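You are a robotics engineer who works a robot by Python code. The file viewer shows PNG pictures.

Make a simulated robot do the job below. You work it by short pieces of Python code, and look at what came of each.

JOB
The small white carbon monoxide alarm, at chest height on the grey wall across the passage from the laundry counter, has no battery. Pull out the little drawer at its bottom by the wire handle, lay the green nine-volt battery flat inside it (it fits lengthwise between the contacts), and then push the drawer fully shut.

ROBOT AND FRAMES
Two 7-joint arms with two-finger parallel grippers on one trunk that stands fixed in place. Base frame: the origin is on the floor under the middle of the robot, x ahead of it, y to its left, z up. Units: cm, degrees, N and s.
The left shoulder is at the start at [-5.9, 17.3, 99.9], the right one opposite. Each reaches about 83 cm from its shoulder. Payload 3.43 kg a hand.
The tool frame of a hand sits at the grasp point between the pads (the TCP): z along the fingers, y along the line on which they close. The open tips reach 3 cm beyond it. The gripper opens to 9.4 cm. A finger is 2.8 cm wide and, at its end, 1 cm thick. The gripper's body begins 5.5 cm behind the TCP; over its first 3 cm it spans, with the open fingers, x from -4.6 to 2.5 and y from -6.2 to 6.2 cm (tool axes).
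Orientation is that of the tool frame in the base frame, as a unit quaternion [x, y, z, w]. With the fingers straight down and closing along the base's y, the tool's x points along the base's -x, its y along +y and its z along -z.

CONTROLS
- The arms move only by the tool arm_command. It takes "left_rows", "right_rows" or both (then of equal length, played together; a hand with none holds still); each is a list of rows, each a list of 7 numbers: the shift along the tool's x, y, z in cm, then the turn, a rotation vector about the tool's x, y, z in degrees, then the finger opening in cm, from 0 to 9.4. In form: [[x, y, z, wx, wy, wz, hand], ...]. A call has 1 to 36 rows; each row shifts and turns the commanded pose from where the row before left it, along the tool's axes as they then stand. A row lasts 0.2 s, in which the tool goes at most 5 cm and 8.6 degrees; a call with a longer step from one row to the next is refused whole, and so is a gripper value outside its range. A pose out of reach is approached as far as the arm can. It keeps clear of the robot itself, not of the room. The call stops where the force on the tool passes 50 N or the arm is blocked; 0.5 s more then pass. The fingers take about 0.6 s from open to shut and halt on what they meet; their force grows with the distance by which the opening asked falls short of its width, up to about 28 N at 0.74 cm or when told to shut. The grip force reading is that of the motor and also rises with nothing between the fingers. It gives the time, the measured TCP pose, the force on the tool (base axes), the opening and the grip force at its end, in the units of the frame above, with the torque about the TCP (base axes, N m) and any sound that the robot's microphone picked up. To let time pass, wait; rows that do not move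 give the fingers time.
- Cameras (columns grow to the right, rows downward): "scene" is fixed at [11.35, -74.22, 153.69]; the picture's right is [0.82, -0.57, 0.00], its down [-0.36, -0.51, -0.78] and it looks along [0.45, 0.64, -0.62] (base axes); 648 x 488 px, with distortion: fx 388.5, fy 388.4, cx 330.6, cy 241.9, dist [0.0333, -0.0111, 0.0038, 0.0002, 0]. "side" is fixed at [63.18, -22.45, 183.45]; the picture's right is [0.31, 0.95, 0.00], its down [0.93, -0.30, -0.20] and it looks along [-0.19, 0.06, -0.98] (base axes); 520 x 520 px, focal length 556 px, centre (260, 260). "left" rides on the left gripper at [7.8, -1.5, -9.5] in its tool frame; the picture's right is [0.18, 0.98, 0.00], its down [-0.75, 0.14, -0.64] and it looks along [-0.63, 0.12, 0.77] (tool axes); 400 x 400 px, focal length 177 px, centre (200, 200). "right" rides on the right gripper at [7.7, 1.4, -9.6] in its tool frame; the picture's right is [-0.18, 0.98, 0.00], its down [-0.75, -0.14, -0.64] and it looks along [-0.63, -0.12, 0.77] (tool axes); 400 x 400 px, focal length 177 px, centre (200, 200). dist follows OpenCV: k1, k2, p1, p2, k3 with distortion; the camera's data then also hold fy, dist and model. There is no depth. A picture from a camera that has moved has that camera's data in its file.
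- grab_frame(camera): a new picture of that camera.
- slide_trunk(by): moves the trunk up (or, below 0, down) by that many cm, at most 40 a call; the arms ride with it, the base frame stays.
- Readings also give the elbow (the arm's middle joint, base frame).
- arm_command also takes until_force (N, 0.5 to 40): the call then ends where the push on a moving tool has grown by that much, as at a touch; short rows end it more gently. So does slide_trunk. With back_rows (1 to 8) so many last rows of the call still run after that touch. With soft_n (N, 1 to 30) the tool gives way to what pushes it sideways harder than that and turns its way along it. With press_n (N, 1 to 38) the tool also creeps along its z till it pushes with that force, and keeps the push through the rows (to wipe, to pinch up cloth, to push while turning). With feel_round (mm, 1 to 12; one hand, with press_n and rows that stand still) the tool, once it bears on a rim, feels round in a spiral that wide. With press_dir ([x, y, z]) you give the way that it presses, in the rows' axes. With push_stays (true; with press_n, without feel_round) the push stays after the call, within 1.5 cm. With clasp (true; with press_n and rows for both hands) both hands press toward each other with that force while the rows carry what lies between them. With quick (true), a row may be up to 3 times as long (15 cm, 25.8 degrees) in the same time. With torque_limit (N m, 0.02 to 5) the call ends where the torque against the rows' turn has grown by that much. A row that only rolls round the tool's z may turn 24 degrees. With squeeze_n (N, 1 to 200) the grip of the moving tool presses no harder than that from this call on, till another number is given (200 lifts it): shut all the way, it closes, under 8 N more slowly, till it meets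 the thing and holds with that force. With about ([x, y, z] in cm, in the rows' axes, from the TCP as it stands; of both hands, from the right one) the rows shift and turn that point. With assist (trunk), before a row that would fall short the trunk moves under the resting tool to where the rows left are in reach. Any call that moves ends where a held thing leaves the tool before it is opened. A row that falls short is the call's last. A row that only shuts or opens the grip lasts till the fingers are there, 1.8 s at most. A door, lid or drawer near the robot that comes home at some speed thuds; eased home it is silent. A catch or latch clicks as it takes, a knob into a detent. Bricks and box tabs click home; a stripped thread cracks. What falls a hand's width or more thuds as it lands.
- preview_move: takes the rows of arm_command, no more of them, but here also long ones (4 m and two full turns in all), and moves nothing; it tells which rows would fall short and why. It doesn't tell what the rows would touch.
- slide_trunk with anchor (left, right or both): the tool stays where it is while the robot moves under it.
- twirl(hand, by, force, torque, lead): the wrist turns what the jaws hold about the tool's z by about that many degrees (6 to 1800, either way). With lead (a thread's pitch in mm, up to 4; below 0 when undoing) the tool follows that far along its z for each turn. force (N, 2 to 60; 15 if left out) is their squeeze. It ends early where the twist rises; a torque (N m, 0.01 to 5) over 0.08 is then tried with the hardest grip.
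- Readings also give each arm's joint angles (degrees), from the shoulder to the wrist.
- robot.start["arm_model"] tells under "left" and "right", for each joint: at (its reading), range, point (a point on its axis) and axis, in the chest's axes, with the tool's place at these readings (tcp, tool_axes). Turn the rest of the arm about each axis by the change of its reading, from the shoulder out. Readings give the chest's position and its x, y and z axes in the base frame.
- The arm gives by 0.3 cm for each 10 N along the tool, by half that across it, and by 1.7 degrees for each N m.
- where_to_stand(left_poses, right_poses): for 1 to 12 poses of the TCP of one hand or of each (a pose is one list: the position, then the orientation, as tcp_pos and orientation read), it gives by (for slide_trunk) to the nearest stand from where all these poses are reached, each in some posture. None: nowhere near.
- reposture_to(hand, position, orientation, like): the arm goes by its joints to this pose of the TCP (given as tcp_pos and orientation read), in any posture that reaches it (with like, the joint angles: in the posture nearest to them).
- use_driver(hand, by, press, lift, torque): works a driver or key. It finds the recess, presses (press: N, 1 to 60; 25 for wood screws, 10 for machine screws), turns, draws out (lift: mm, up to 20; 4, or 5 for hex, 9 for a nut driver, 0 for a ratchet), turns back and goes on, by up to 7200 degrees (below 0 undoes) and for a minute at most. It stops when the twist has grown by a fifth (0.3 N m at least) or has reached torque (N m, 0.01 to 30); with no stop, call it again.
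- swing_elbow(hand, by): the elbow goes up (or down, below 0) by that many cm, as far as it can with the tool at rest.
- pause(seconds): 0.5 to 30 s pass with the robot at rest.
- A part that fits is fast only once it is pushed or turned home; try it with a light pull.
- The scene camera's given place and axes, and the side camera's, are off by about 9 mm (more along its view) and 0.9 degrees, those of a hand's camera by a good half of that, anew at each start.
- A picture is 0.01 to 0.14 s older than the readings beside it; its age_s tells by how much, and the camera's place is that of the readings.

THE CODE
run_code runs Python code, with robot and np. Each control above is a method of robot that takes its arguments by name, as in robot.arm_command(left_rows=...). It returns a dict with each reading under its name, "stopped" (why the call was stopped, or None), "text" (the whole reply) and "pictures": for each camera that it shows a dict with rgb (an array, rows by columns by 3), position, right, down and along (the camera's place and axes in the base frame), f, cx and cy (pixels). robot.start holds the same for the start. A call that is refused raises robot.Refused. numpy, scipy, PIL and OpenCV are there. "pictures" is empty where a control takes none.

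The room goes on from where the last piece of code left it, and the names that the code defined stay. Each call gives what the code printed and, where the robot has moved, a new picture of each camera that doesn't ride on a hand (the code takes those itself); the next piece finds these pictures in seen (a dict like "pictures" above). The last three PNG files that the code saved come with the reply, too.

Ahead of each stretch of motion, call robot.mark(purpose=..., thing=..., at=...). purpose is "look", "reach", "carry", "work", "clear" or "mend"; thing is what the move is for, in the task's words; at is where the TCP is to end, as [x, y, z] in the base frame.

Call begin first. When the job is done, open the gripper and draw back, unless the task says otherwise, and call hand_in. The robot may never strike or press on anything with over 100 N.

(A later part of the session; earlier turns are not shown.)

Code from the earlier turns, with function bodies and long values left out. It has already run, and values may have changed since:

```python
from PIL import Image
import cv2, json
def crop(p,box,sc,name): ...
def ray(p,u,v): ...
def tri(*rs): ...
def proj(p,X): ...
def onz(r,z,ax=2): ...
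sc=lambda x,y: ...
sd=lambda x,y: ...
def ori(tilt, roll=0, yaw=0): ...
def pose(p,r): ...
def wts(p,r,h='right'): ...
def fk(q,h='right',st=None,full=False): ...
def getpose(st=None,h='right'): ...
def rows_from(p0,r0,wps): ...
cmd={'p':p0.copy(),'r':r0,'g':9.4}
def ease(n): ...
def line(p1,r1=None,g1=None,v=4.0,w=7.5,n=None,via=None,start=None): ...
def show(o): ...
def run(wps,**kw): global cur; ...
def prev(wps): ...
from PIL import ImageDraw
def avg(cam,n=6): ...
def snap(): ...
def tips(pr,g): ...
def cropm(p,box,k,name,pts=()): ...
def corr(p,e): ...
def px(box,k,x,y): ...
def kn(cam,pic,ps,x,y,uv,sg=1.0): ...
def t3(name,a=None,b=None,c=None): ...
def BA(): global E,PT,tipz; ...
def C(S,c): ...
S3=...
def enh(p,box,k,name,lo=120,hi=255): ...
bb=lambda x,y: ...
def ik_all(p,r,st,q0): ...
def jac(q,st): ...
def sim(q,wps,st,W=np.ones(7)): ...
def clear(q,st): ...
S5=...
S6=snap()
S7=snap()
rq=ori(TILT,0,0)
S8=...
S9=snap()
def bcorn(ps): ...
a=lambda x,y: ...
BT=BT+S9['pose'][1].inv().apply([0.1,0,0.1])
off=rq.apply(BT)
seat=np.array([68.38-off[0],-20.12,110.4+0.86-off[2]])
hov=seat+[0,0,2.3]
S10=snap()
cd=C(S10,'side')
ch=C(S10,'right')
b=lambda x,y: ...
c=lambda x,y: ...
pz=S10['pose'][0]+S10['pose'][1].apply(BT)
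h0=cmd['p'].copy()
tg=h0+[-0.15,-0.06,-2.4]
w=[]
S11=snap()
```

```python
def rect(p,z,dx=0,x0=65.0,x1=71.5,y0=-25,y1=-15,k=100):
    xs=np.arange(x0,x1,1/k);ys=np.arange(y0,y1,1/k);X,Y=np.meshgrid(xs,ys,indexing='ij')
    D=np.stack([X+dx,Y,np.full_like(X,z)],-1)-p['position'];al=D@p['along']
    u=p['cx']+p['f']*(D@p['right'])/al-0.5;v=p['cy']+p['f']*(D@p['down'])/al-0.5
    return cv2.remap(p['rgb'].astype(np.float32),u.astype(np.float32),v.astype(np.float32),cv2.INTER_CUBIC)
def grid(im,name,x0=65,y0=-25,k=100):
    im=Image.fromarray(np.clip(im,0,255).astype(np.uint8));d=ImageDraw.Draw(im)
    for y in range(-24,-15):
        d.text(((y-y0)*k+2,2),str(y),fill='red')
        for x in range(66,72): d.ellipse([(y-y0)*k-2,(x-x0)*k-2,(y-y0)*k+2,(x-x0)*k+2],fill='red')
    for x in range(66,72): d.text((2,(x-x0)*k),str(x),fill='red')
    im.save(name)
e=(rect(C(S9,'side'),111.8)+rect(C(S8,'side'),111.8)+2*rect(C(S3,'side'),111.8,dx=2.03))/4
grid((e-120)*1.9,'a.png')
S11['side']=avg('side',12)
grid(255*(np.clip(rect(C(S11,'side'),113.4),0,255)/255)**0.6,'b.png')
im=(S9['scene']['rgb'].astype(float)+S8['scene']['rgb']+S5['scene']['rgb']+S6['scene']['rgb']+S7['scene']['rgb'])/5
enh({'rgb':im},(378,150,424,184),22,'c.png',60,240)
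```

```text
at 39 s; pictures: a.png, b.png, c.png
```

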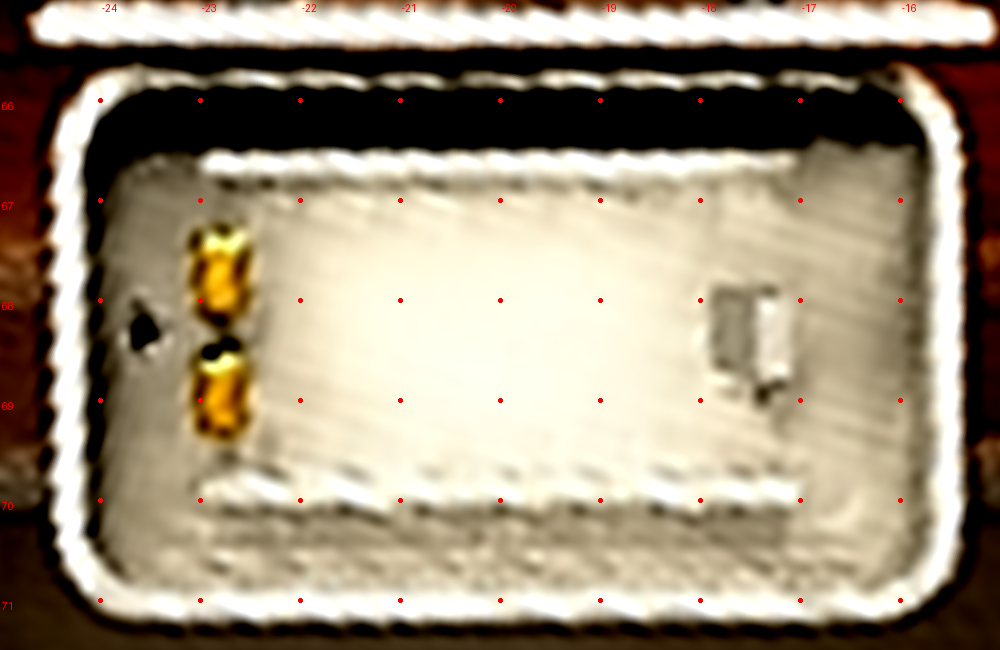

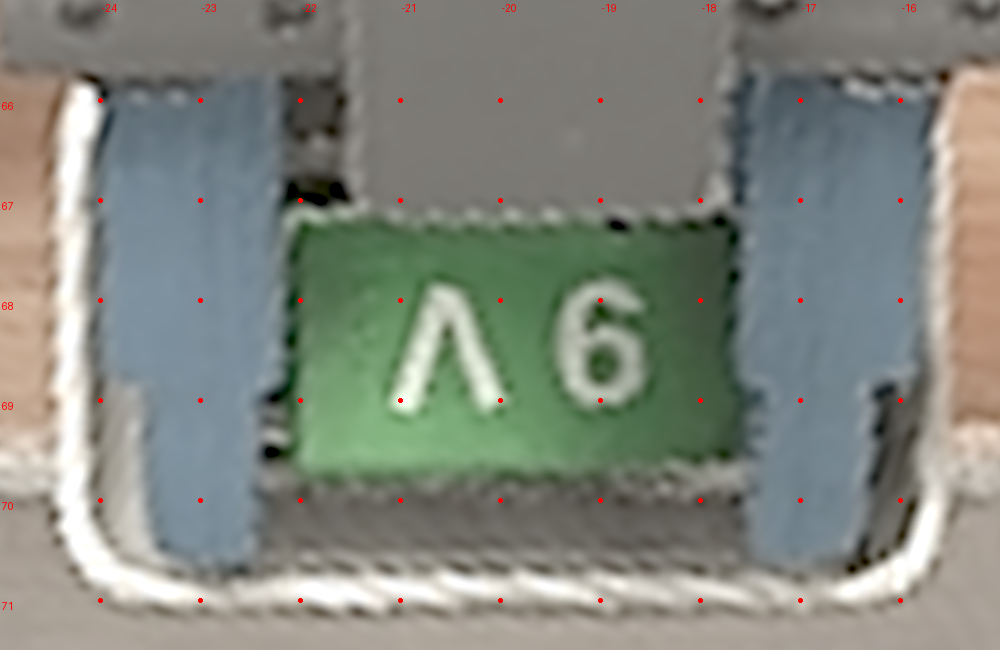

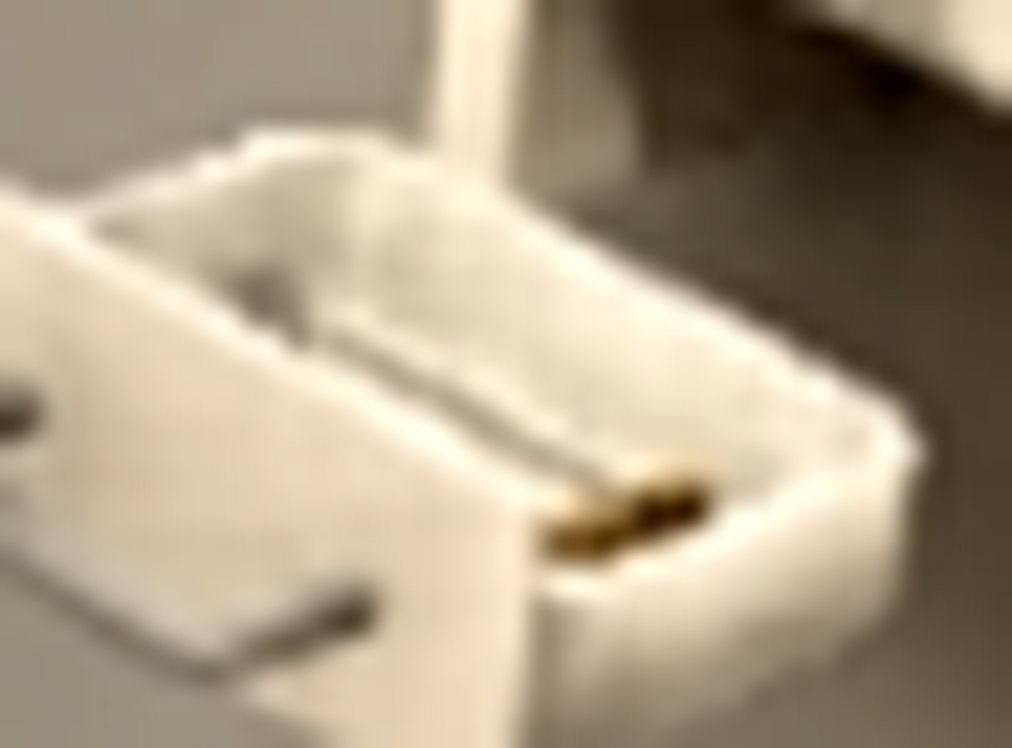

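```python
robot.mark(purpose='clear',thing='green nine-volt battery',at=[float(x) for x in cmd['p']])
o=run([(cmd['p'].copy(),cmd['r'],g) for g in (5.2,5.5,5.5,5.5)])
S12=snap()
cropm(C(S12,'scene'),(350,120,450,200),10,'a.png')
grid(255*(np.clip(rect(C(S12,'side'),112.2),0,255)/255)**0.6,'b.png')
cropm(C(S12,'right'),(90,70,320,240),5,'c.png')
```

```text
stopped: None
  t 40.0
  right_tcp_pos [67.52, -20.27, 115.14]
  right_orientation [-0.003, 0.931, 0.001, 0.365]
  right_ft_force [-0.7, 0.0, 0.0]
  right_mean force [-0.12, 0.21, 0.46]
  right_torque [0.0, 0.01, 0.0]
  right_gripper_width 5.54
  right_finger_force 0.0
  right_joint angles [-15.8, 45.5, -23.6, 39.8, -1.7, 50.0, -2.5]
  right_elbow [24.23, -19.25, 125.43]
  right joints allow a turn about the tool's z of [190.0, -180.0]
  trunk travel left (down, up) [-33.5, 0.1]
  chest position [-5.01, -0.06, 106.21]
  chest axes [[0.9977, 0.0, -0.0685], [0.0, 1.0, 0.0], [0.0685, 0.0, 0.9977]]
at 40 s; pictures: scene, side, a.png, b.png, c.png
```

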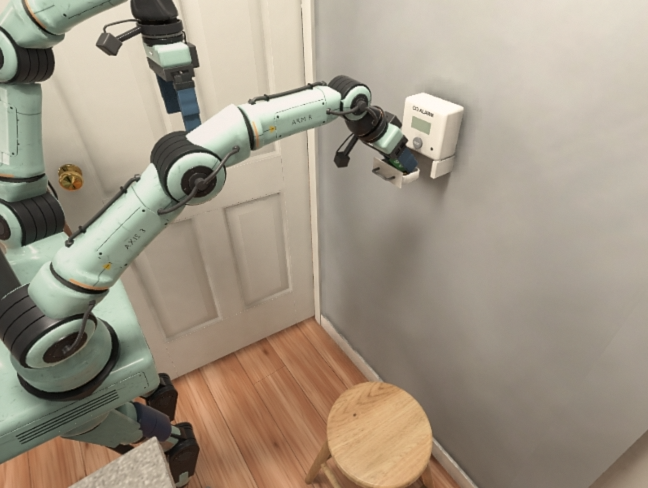

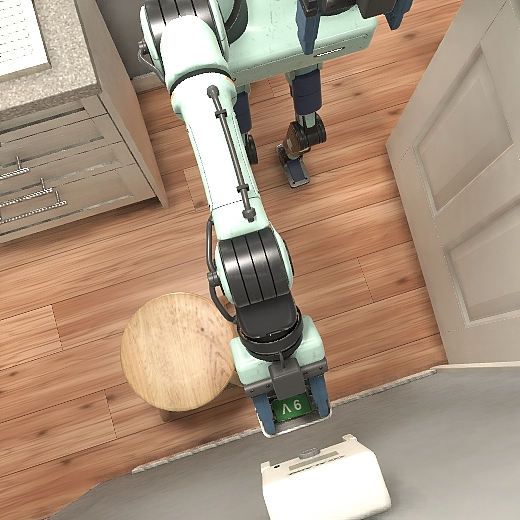

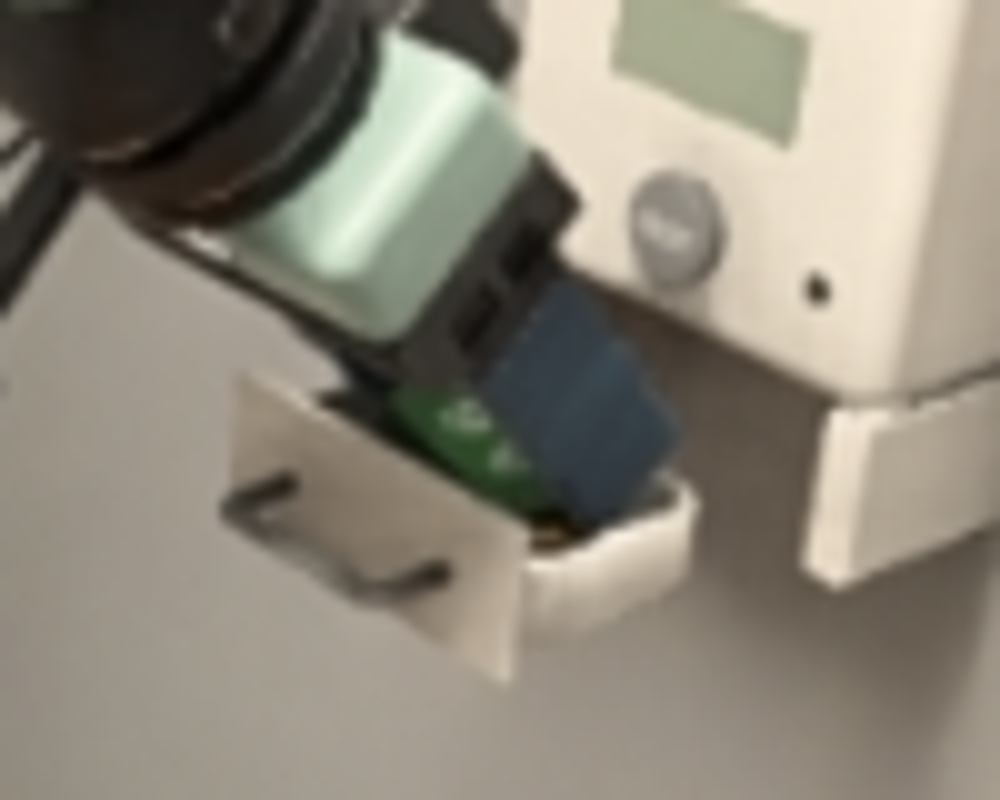

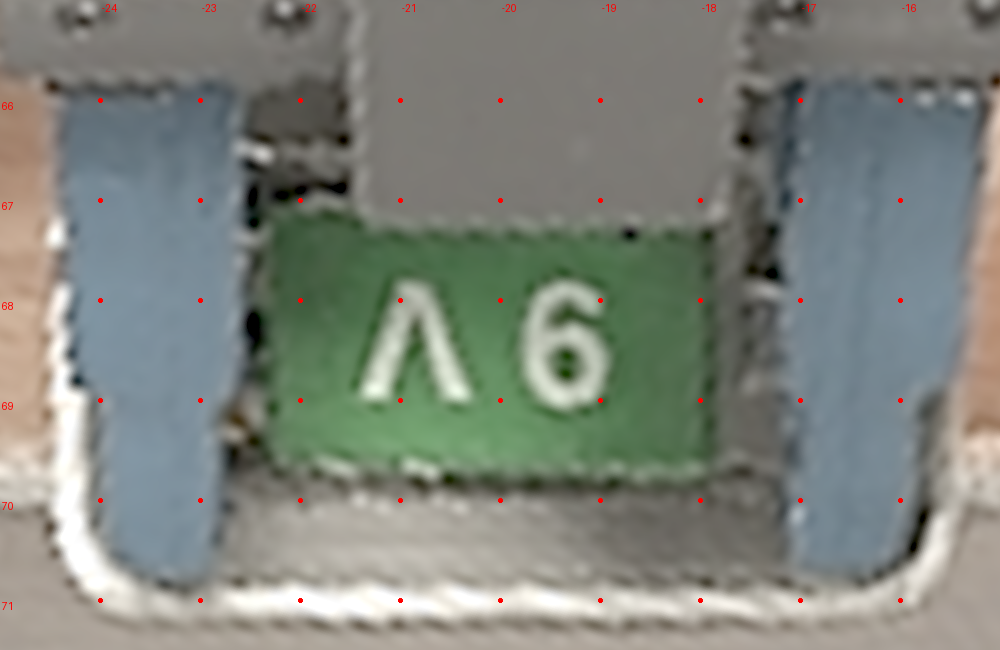

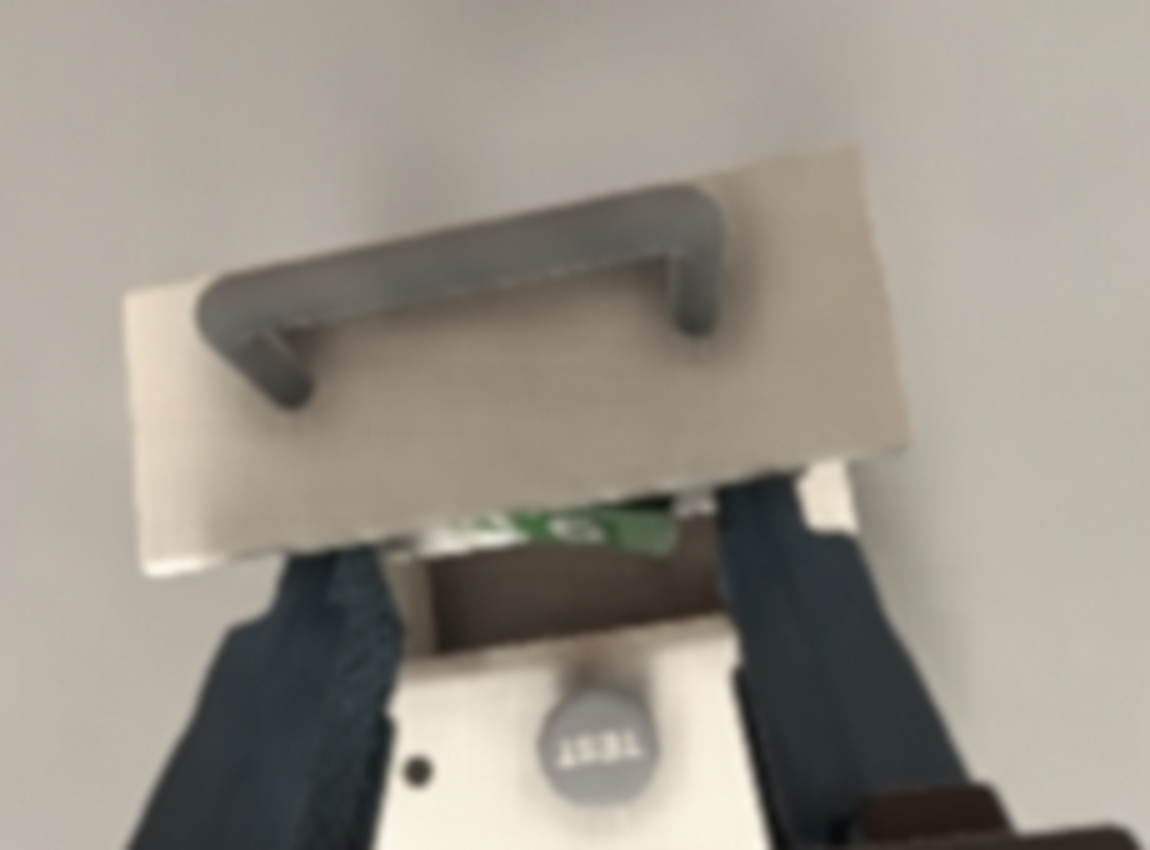

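```python
cd=C(S12,'side');ch=C(S12,'right');cs=C(S12,'scene')
c=lambda x,y:ray(ch,*px((90,70),5,x,y));a=lambda x,y:ray(cs,*px((350,120),10,x,y))
sr=lambda x,y,z=112.2:ray(cd,*proj(cd,[x,y,z]))
print('far +y corner',tri(c(674,554),sr(69.7,-17.85)))
print('9',tri(c(578,527),sr(68.45,-19.35)),tri(a(463,415),sr(68.45,-19.35)))
print('V',tri(a(508,458),sr(68.45,-20.85)))
print('far edge',onz(c(530,540),69.6,0),onz(c(600,548),69.6,0))
ch1=C(S11,'right');print('held: far +y',onz(ray(ch1,*px((90,70),5,695,556)),69.66,0),'9',onz(ray(ch1,*px((90,70),5,604,557)),68.42,0))
cropm(ch,(150,150,250,205),11,'c.png')
```

```text
far +y corner (array([ 69.57, -18.01, 113.67]), [0.07, 0.07])
9 (array([ 68.36, -19.45, 113.3 ]), [0.05, 0.05]) (array([ 68.34, -19.37, 113.3 ]), [0.05, 0.05])
V (array([ 68.37, -20.84, 112.86]), [0.04, 0.04])
far edge [ 69.6  -20.43 113.05] [ 69.6  -19.27 113.37]
held: far +y [ 69.66 -17.74 113.63] 9 [ 68.42 -19.17 113.7 ]
at 40 s; pictures: c.png
```

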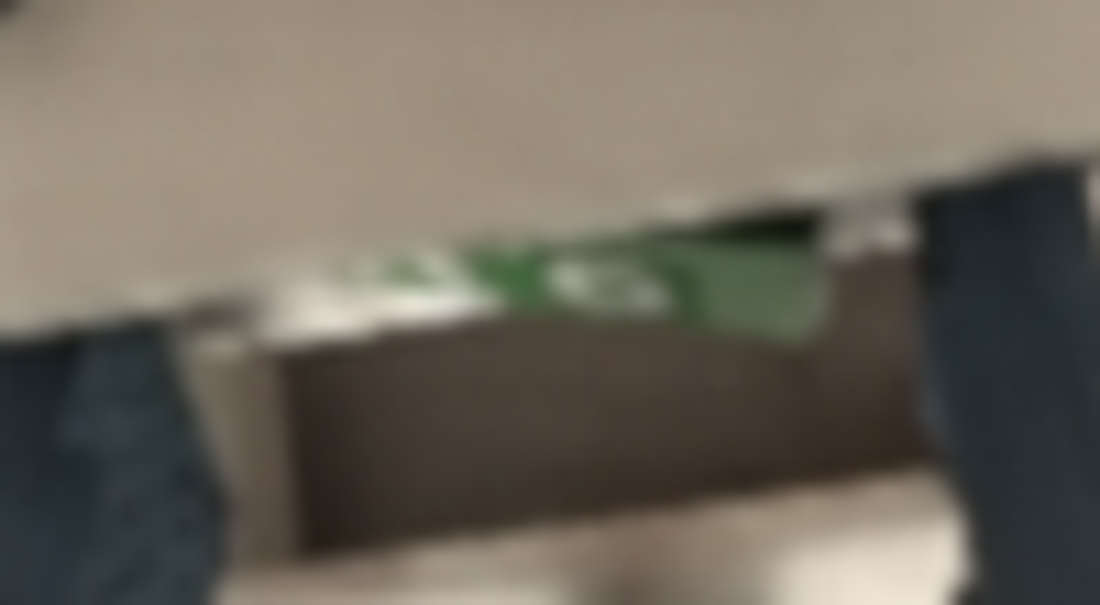

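```python
h0=cmd['p'].copy();r_=cmd['r']
top=h0+[-0.15,0.8,2.3]
robot.mark(purpose='reach',thing='green nine-volt battery',at=[float(x) for x in top])
w=[(h0+[0,0,0.5],r_,5.5),(h0+[-0.05,0,1.3],r_,5.5),(h0+[-0.1,0.1,2.0],r_,5.5),(h0+[-0.15,0.3,2.3],r_,5.5),(h0+[-0.15,0.6,2.4],r_,4.0),(h0+[-0.15,0.8,2.4],r_,2.0),(top,r_,0)]
o=run(w)
S13=snap()
cropm(C(S13,'scene'),(350,120,450,200),10,'a.png')
grid(255*(np.clip(rect(C(S13,'side'),113.4),0,255)/255)**0.8,'b.png')
cropm(C(S13,'right'),(90,70,320,240),5,'c.png')
```

```text
stopped: None
  t 43.3
  right_tcp_pos [67.43, -19.2, 117.37]
  right_orientation [-0.003, 0.931, 0.001, 0.365]
  right_ft_force [-0.1, 0.2, 0.2]
  right_torque [0.01, 0.02, -0.04]
  right_gripper_width 0.0
  right_finger_force 12.1
  right_joint angles [-16.2, 47.0, -23.6, 33.3, -2.0, 55.3, -1.6]
  right_elbow [24.42, -18.47, 124.87]
  right joints allow a turn about the tool's z of [180.0, -180.0]
  trunk travel left (down, up) [-33.5, 0.1]
  chest position [-5.01, -0.06, 106.22]
  chest axes [[0.9977, 0.0, -0.0685], [0.0, 1.0, 0.0], [0.0685, 0.0, 0.9977]]
at 43 s; pictures: scene, side, a.png, b.png, c.png
```

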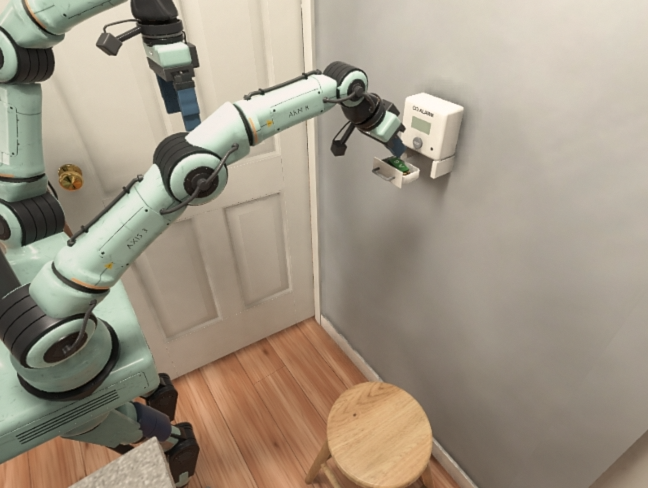

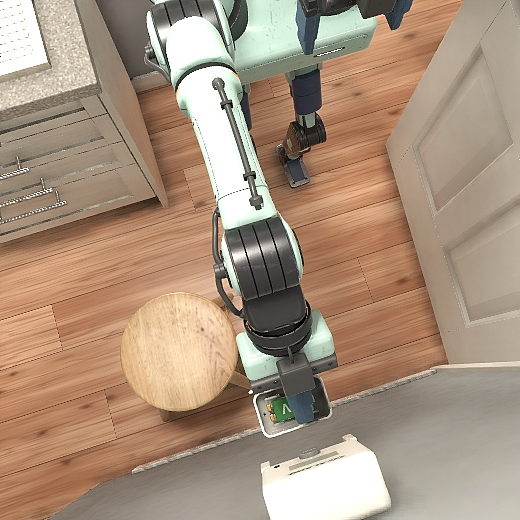

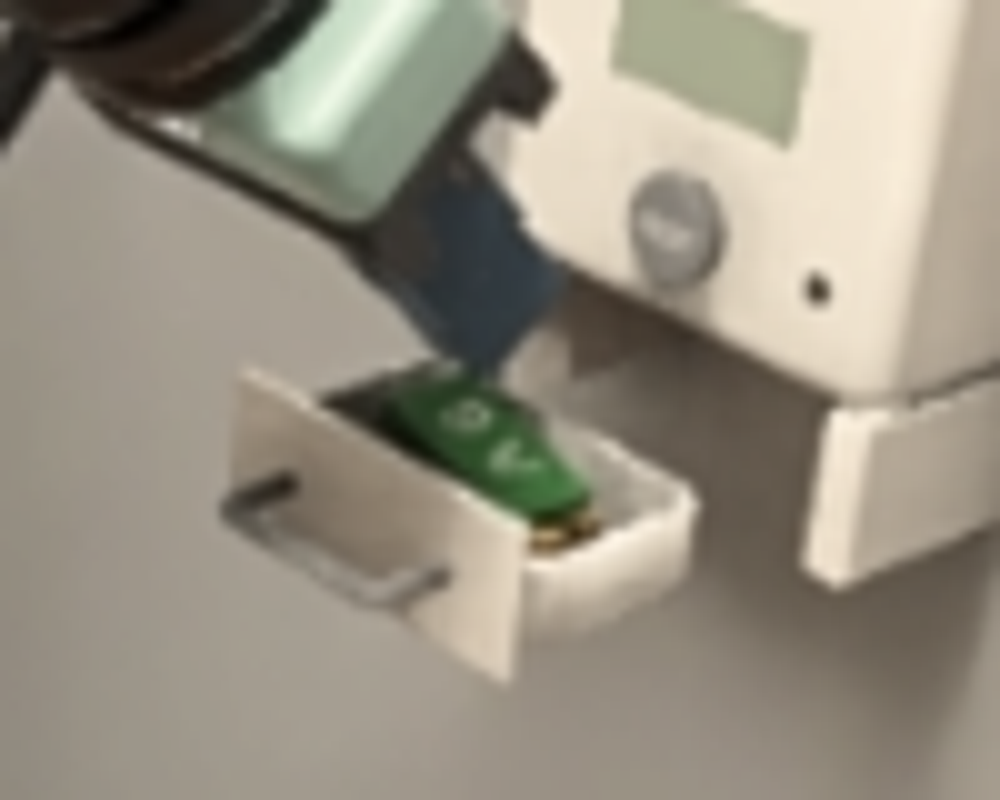

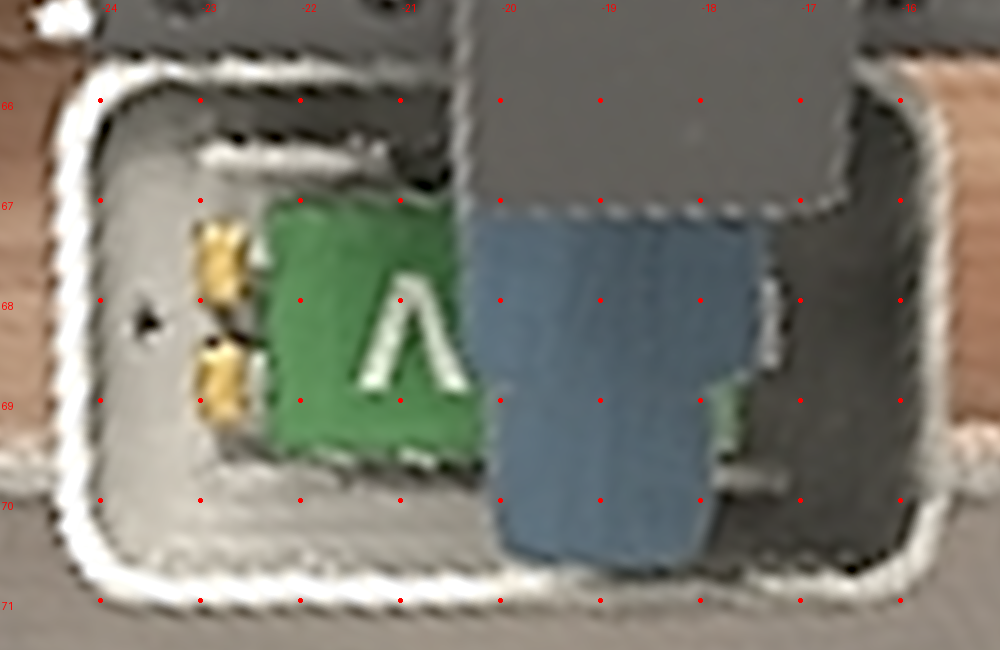

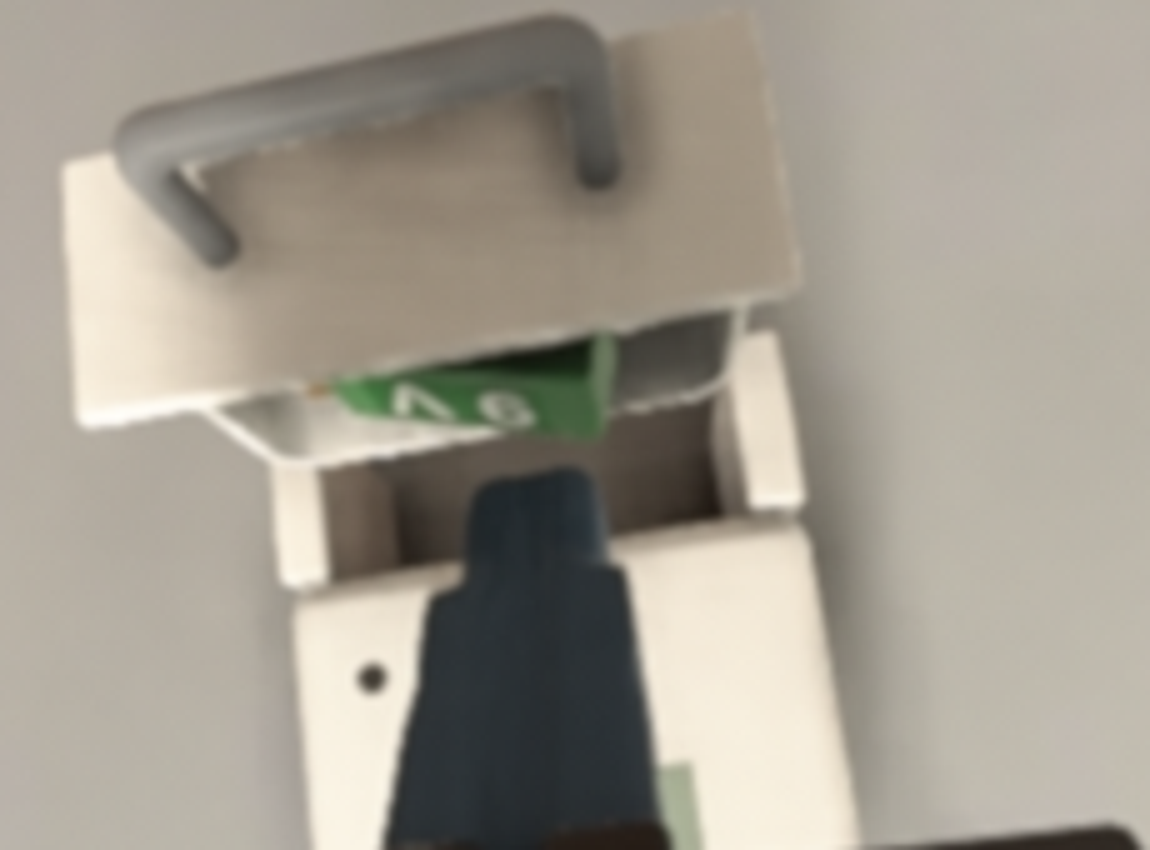

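```python
h0=cmd['p'].copy()
robot.mark(purpose='work',thing='green nine-volt battery',at=[67.4,-19.4,115.3])
w=[(h0+[-0.05*min(1,dz/0.5),-0.15*min(1,dz/0.5),-dz],r_,0) for dz in np.linspace(0.17,2.5,15)]
o=run(w,until_force=12)
S14=snap()
cropm(C(S14,'scene'),(350,120,450,200),10,'a.png')
grid(255*(np.clip(rect(C(S14,'side'),112.4),0,255)/255)**0.8,'b.png')
cropm(C(S14,'right'),(90,70,320,240),5,'c.png')
```

```text
stopped: None
  t 46.7
  right_tcp_pos [67.29, -19.44, 115.41]
  right_orientation [-0.002, 0.929, 0.001, 0.37]
  right_ft_force [1.3, -0.1, 7.6]
  right_torque [-0.03, -0.12, 0.0]
  right_gripper_width 0.0
  right_finger_force 12.0
  right_joint angles [-17.1, 44.5, -23.9, 42.1, -2.5, 48.5, -1.4]
  right_elbow [24.16, -19.03, 125.92]
  right joints allow a turn about the tool's z of [190.0, -180.0]
  trunk travel left (down, up) [-33.5, 0.1]
  chest position [-5.05, -0.05, 106.22]
  chest axes [[0.9977, 0.0, -0.0679], [0.0, 1.0, -0.0001], [0.0679, 0.0001, 0.9977]]
at 47 s; pictures: scene, side, a.png, b.png, c.png
```

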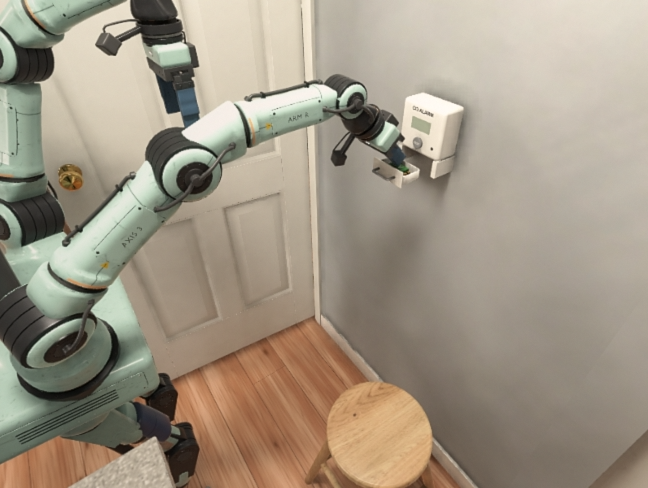

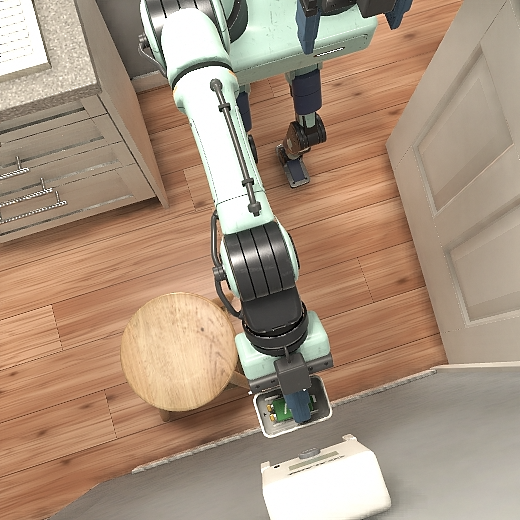

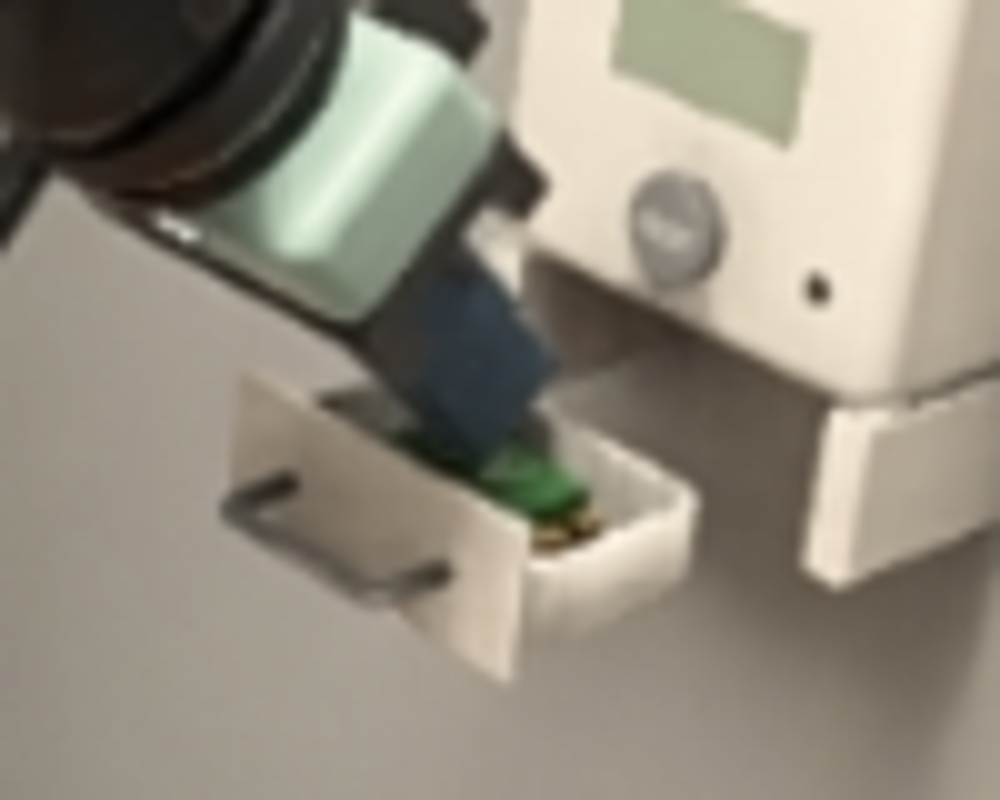

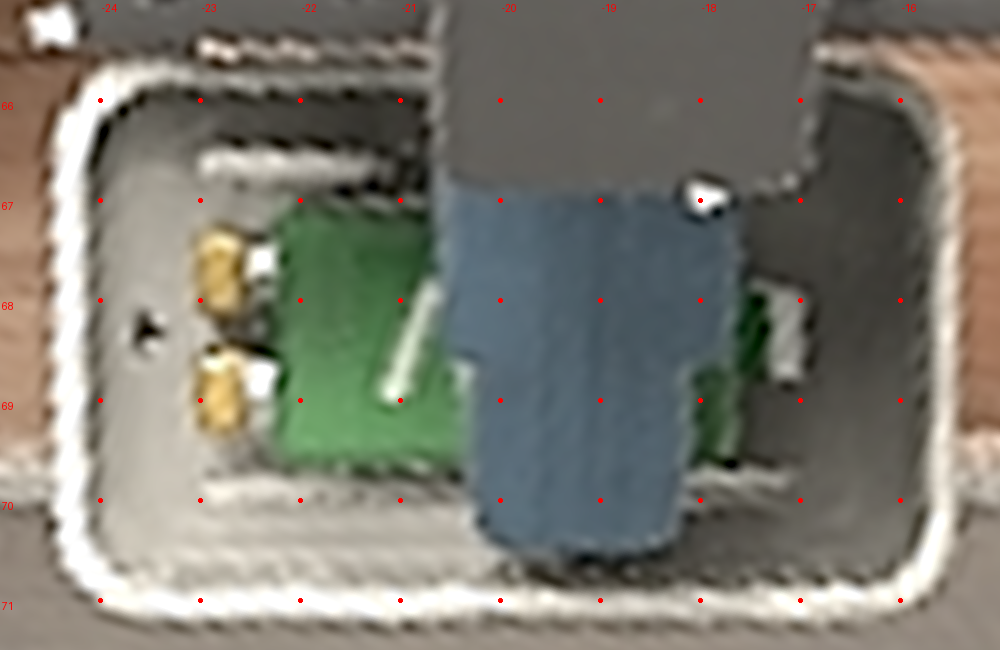

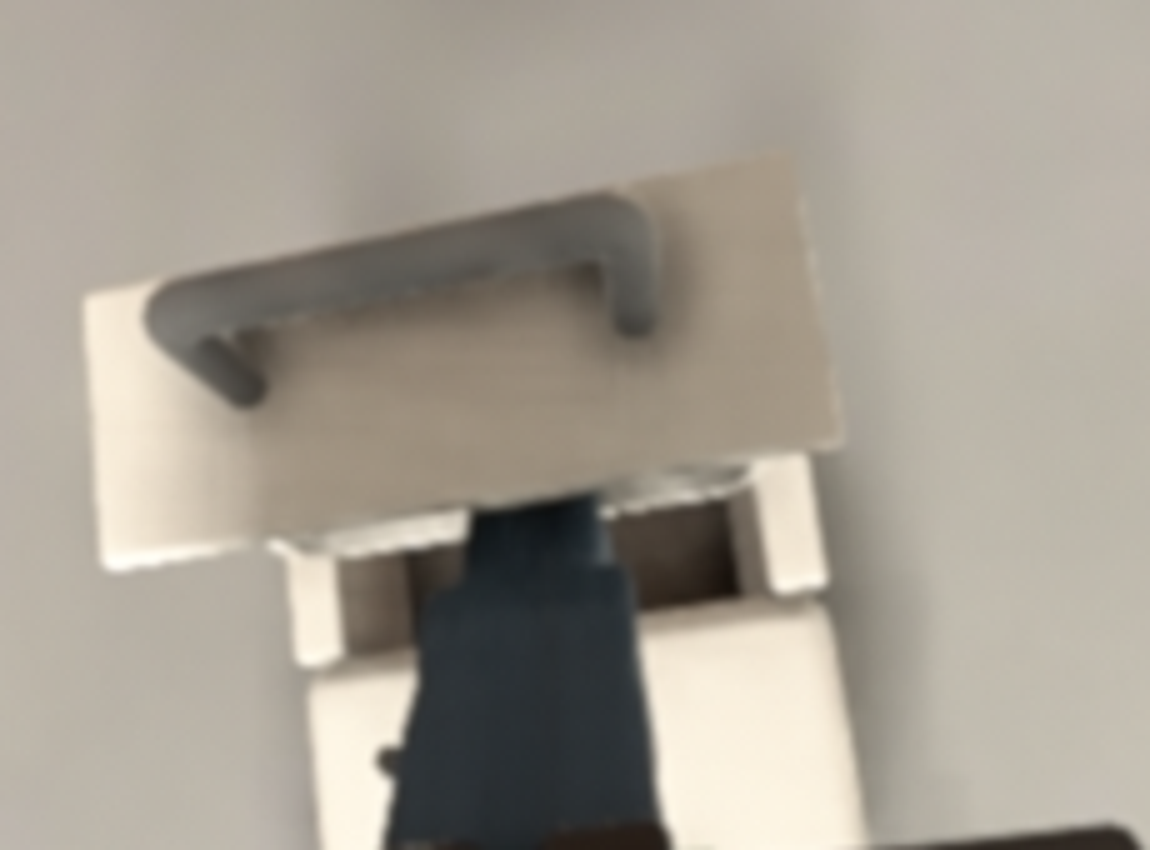

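```python
mid=np.array([63.0,-19.9,118.8])
robot.mark(purpose='clear',thing='green nine-volt battery',at=[float(x) for x in mid])
o=run(line(mid,ori(50),0,n=7,via=[cmd['p']+[0,0,3.0],[66.5,-19.6,118.8]]))
S15=snap()
cropm(C(S15,'scene'),(350,120,450,200),10,'a.png')
grid(255*(np.clip(rect(C(S15,'side'),112.4),0,255)/255)**1.0,'b.png')
cropm(C(S15,'right'),(130,100,260,180),8,'c.png')
```

```text
stopped: None
  t 48.7
  right_tcp_pos [63.1, -19.8, 118.77]
  right_orientation [-0.002, 0.908, -0.002, 0.42]
  right_ft_force [1.2, 0.2, 0.3]
  right_torque [-0.01, -0.01, 0.0]
  right_gripper_width 0.0
  right_finger_force 12.3
  right_joint angles [-26.3, 29.9, -28.4, 66.1, -8.4, 33.9, 2.3]
  right_elbow [17.78, -20.27, 131.97]
  right joints allow a turn about the tool's z of [200.0, -200.0]
  trunk travel left (down, up) [-33.5, 0.1]
  chest position [-5.01, -0.06, 106.22]
  chest axes [[0.9976, 0.0, -0.0685], [0.0, 1.0, 0.0], [0.0685, 0.0, 0.9976]]
at 49 s; pictures: scene, side, a.png, b.png, c.png
```

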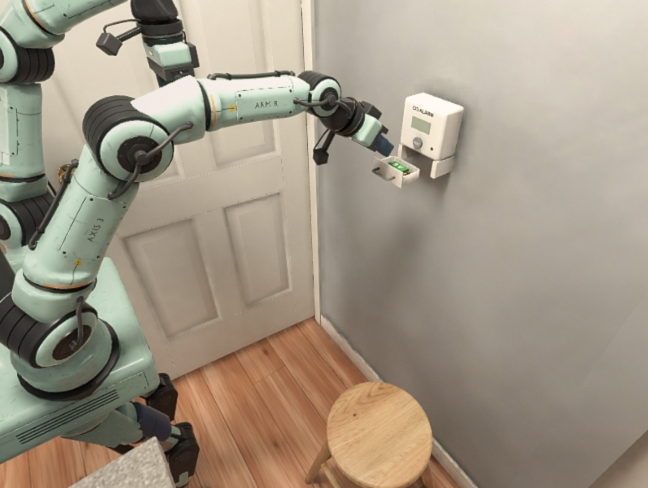

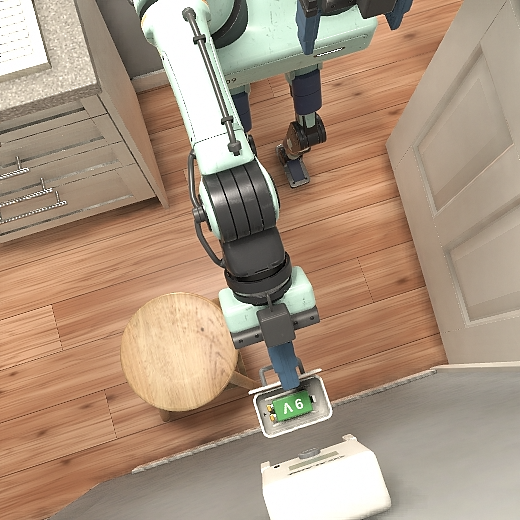

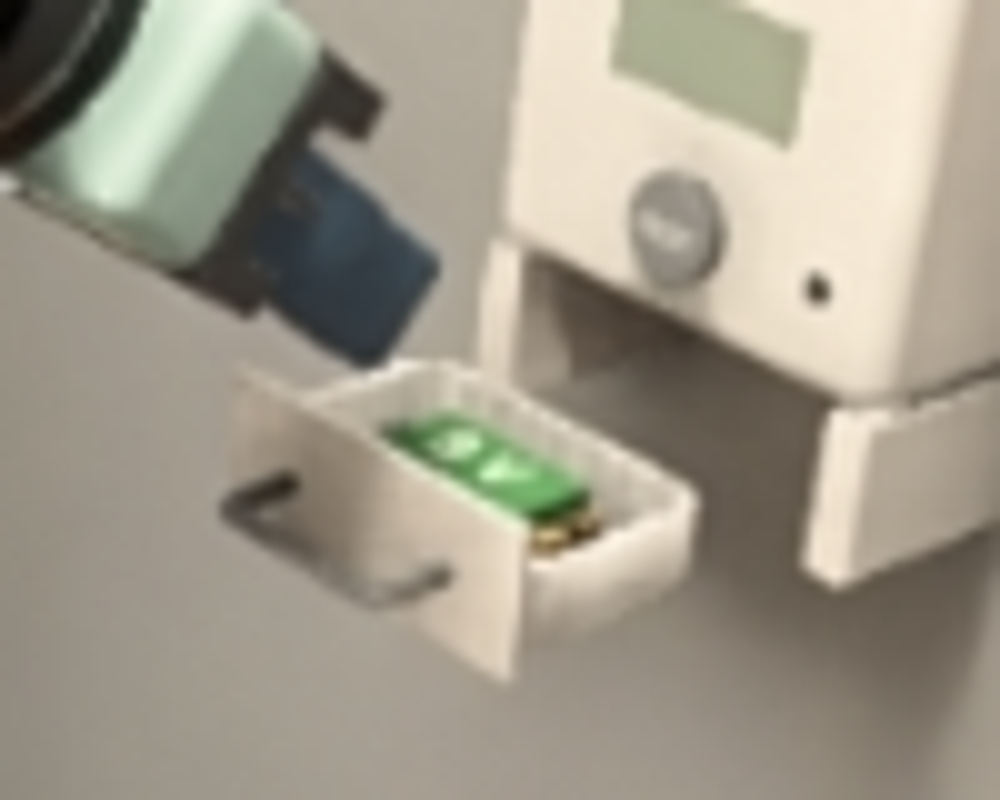

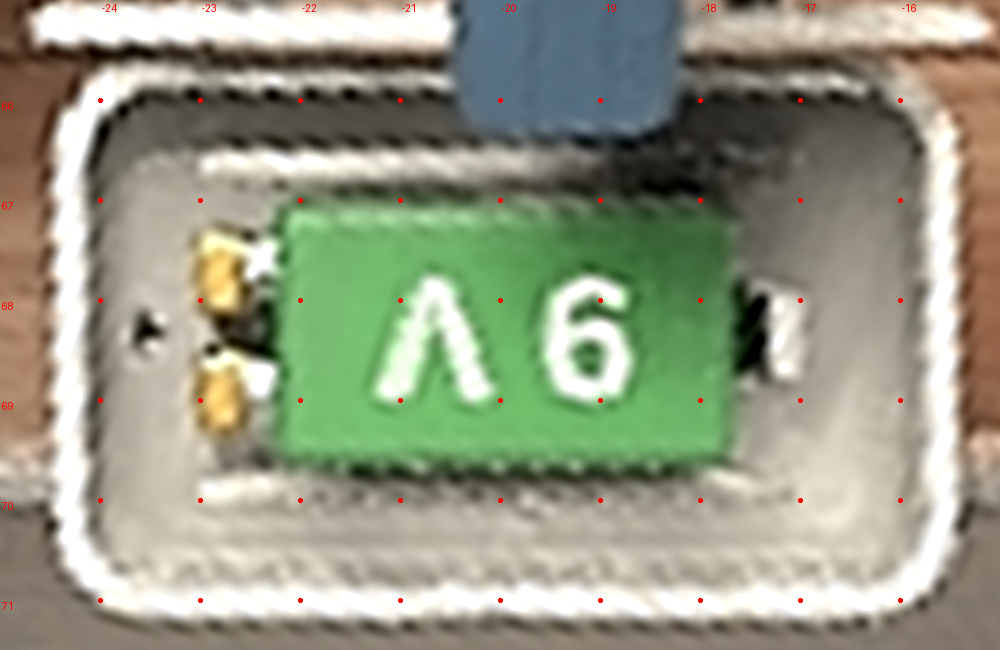

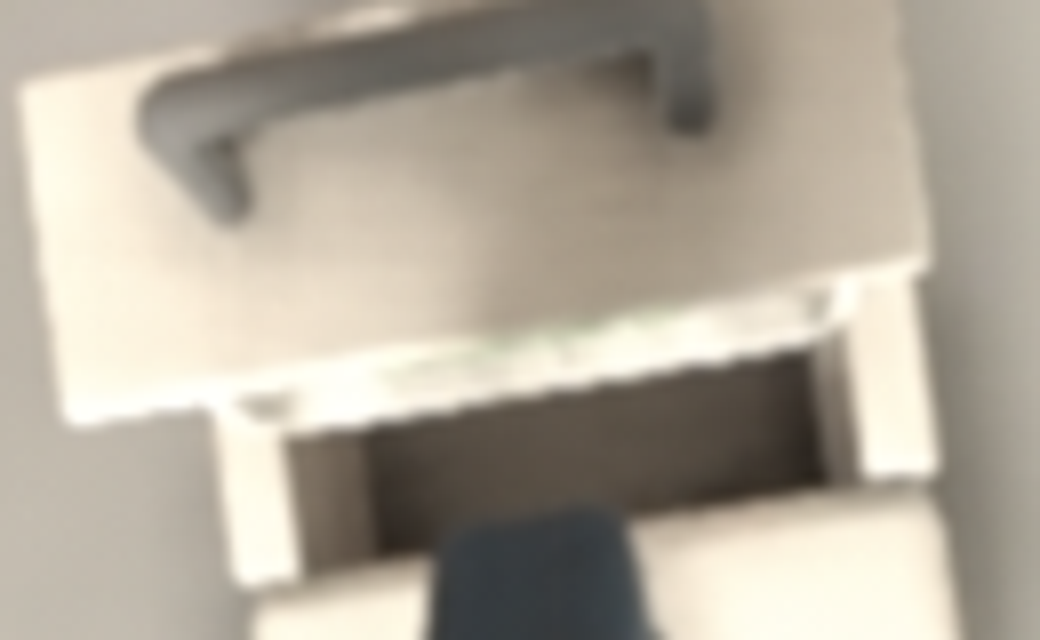

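```python
cd=C(S15,'side');cs=C(S15,'scene')
a=lambda x,y:ray(cs,*px((350,120),10,x,y));sr=lambda x,y,z=112.4:ray(cd,*proj(cd,[x,y,z]))
e1=tri(a(446,410),sr(69.63,-17.68));e2=tri(a(587,490),sr(69.6,-22.2));print(e1,e2)
r90=ori(90);pp=np.array([59.2,-20.05,111.8])
w=line(pp,r90,0,w=6,via=[[57.5,-20,118.5],[57,-20.05,112]])
for p,r,_ in w: print((p+r.apply([1.4,0,3])).round(1),(p+r.apply([-1.4,0,3])).round(1))
xs=np.r_[np.arange(0.3,7.9,0.45),np.arange(8.1,9.75,0.15)]
w2=[(pp+[x,0,0],r90,0) for x in xs]
if abs(e1[0][2]-e2[0][2])<0.25 and prev(w+w2[::3]):
    robot.mark(purpose='reach',thing='wire handle of the drawer',at=[float(x) for x in pp])
    o=run(w)
    if not o['stopped']:
        robot.mark(purpose='work',thing='drawer of the alarm',at=[68.4,-20.05,111.8])
        o=run(w2,until_force=10)
    S16=snap()
    cropm(C(S16,'scene'),(350,130,450,200),10,'a.png')
    cropm(C(S16,'side'),(250,370,360,480),8,'b.png')
    cropm(C(S16,'right'),(100,80,300,240),5,'c.png')
```

```text
(array([ 69.59, -17.63, 112.31]), [0.07, 0.07]) (array([ 69.58, -22.17, 112.27]), [0.04, 0.04])
[ 64.2 -19.9 115.8] [ 65.9 -19.9 118. ]
[ 63.5 -19.9 115.8] [ 65.2 -19.9 118. ]
[ 62.7 -19.9 115.5] [ 64.1 -19.9 117.9]
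[ 61.7 -20.  114.9] [ 63.  -20.  117.4]
[ 61. -20. 114.] [ 62.  -20.  116.6]
[ 60.7 -20.  112.8] [ 61.4 -20.  115.5]
[ 60.8 -20.  111.6] [ 61.2 -20.  114.4]
[ 61.2 -20.  110.8] [ 61.4 -20.  113.6]
[ 61.9 -20.  110.4] [ 61.9 -20.  113.2]
[ 62.2 -20.  110.4] [ 62.2 -20.  113.2]
every row is in reach
stopped: None
  t 51.2
  right_tcp_pos [59.15, -19.98, 111.91]
  right_orientation [-0.001, 0.707, -0.001, 0.707]
  right_ft_force [0.6, -0.3, 0.1]
  right_torque [0.0, 0.02, -0.01]
  right_gripper_width 0.0
  right_finger_force 11.9
  right_joint angles [-43.3, 37.5, -56.5, 110.8, -6.7, -51.3, 14.9]
  right_elbow [17.27, -14.05, 131.86]
  right joints allow a turn about the tool's z of [330.0, -40.0]
  trunk travel left (down, up) [-33.5, 0.1]
  chest position [-5.01, -0.06, 106.22]
  chest axes [[0.9976, 0.0, -0.0685], [0.0, 1.0, 0.0], [0.0685, 0.0, 0.9976]]
stopped: stopped in row 29 (right hand): the force on the tool changed by as much as was asked; the commanded pose now lies on the row's line, as far along as the tool got
  t 57.8
  right_tcp_pos [68.37, -19.88, 111.93]
  right_orientation [-0.002, 0.706, -0.001, 0.708]
  right_ft_force [-3.0, 0.0, 1.7]
  right_torque [0.0, -0.03, -0.03]
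  right_gripper_width 0.0
  right_finger_force 11.7
  right_joint angles [-31.5, 48.3, -50.0, 85.5, -7.1, -39.4, 20.7]
  right_elbow [22.71, -13.66, 127.21]
  right joints allow a turn about the tool's z of [340.0, -30.0]
  trunk travel left (down, up) [-33.5, 0.1]
  chest position [-5.04, 0.0, 106.29]
  chest axes [[0.9977, 0.0, -0.0678], [0.0, 1.0, 0.0], [0.0678, 0.0, 0.9977]]
  stopped in row 29 (right hand) the force on the tool changed by as much as was asked; the commanded pose now lies on the row's line, as far along as the tool got
at 58 s; pictures: scene, side, a.png, b.png, c.png
```

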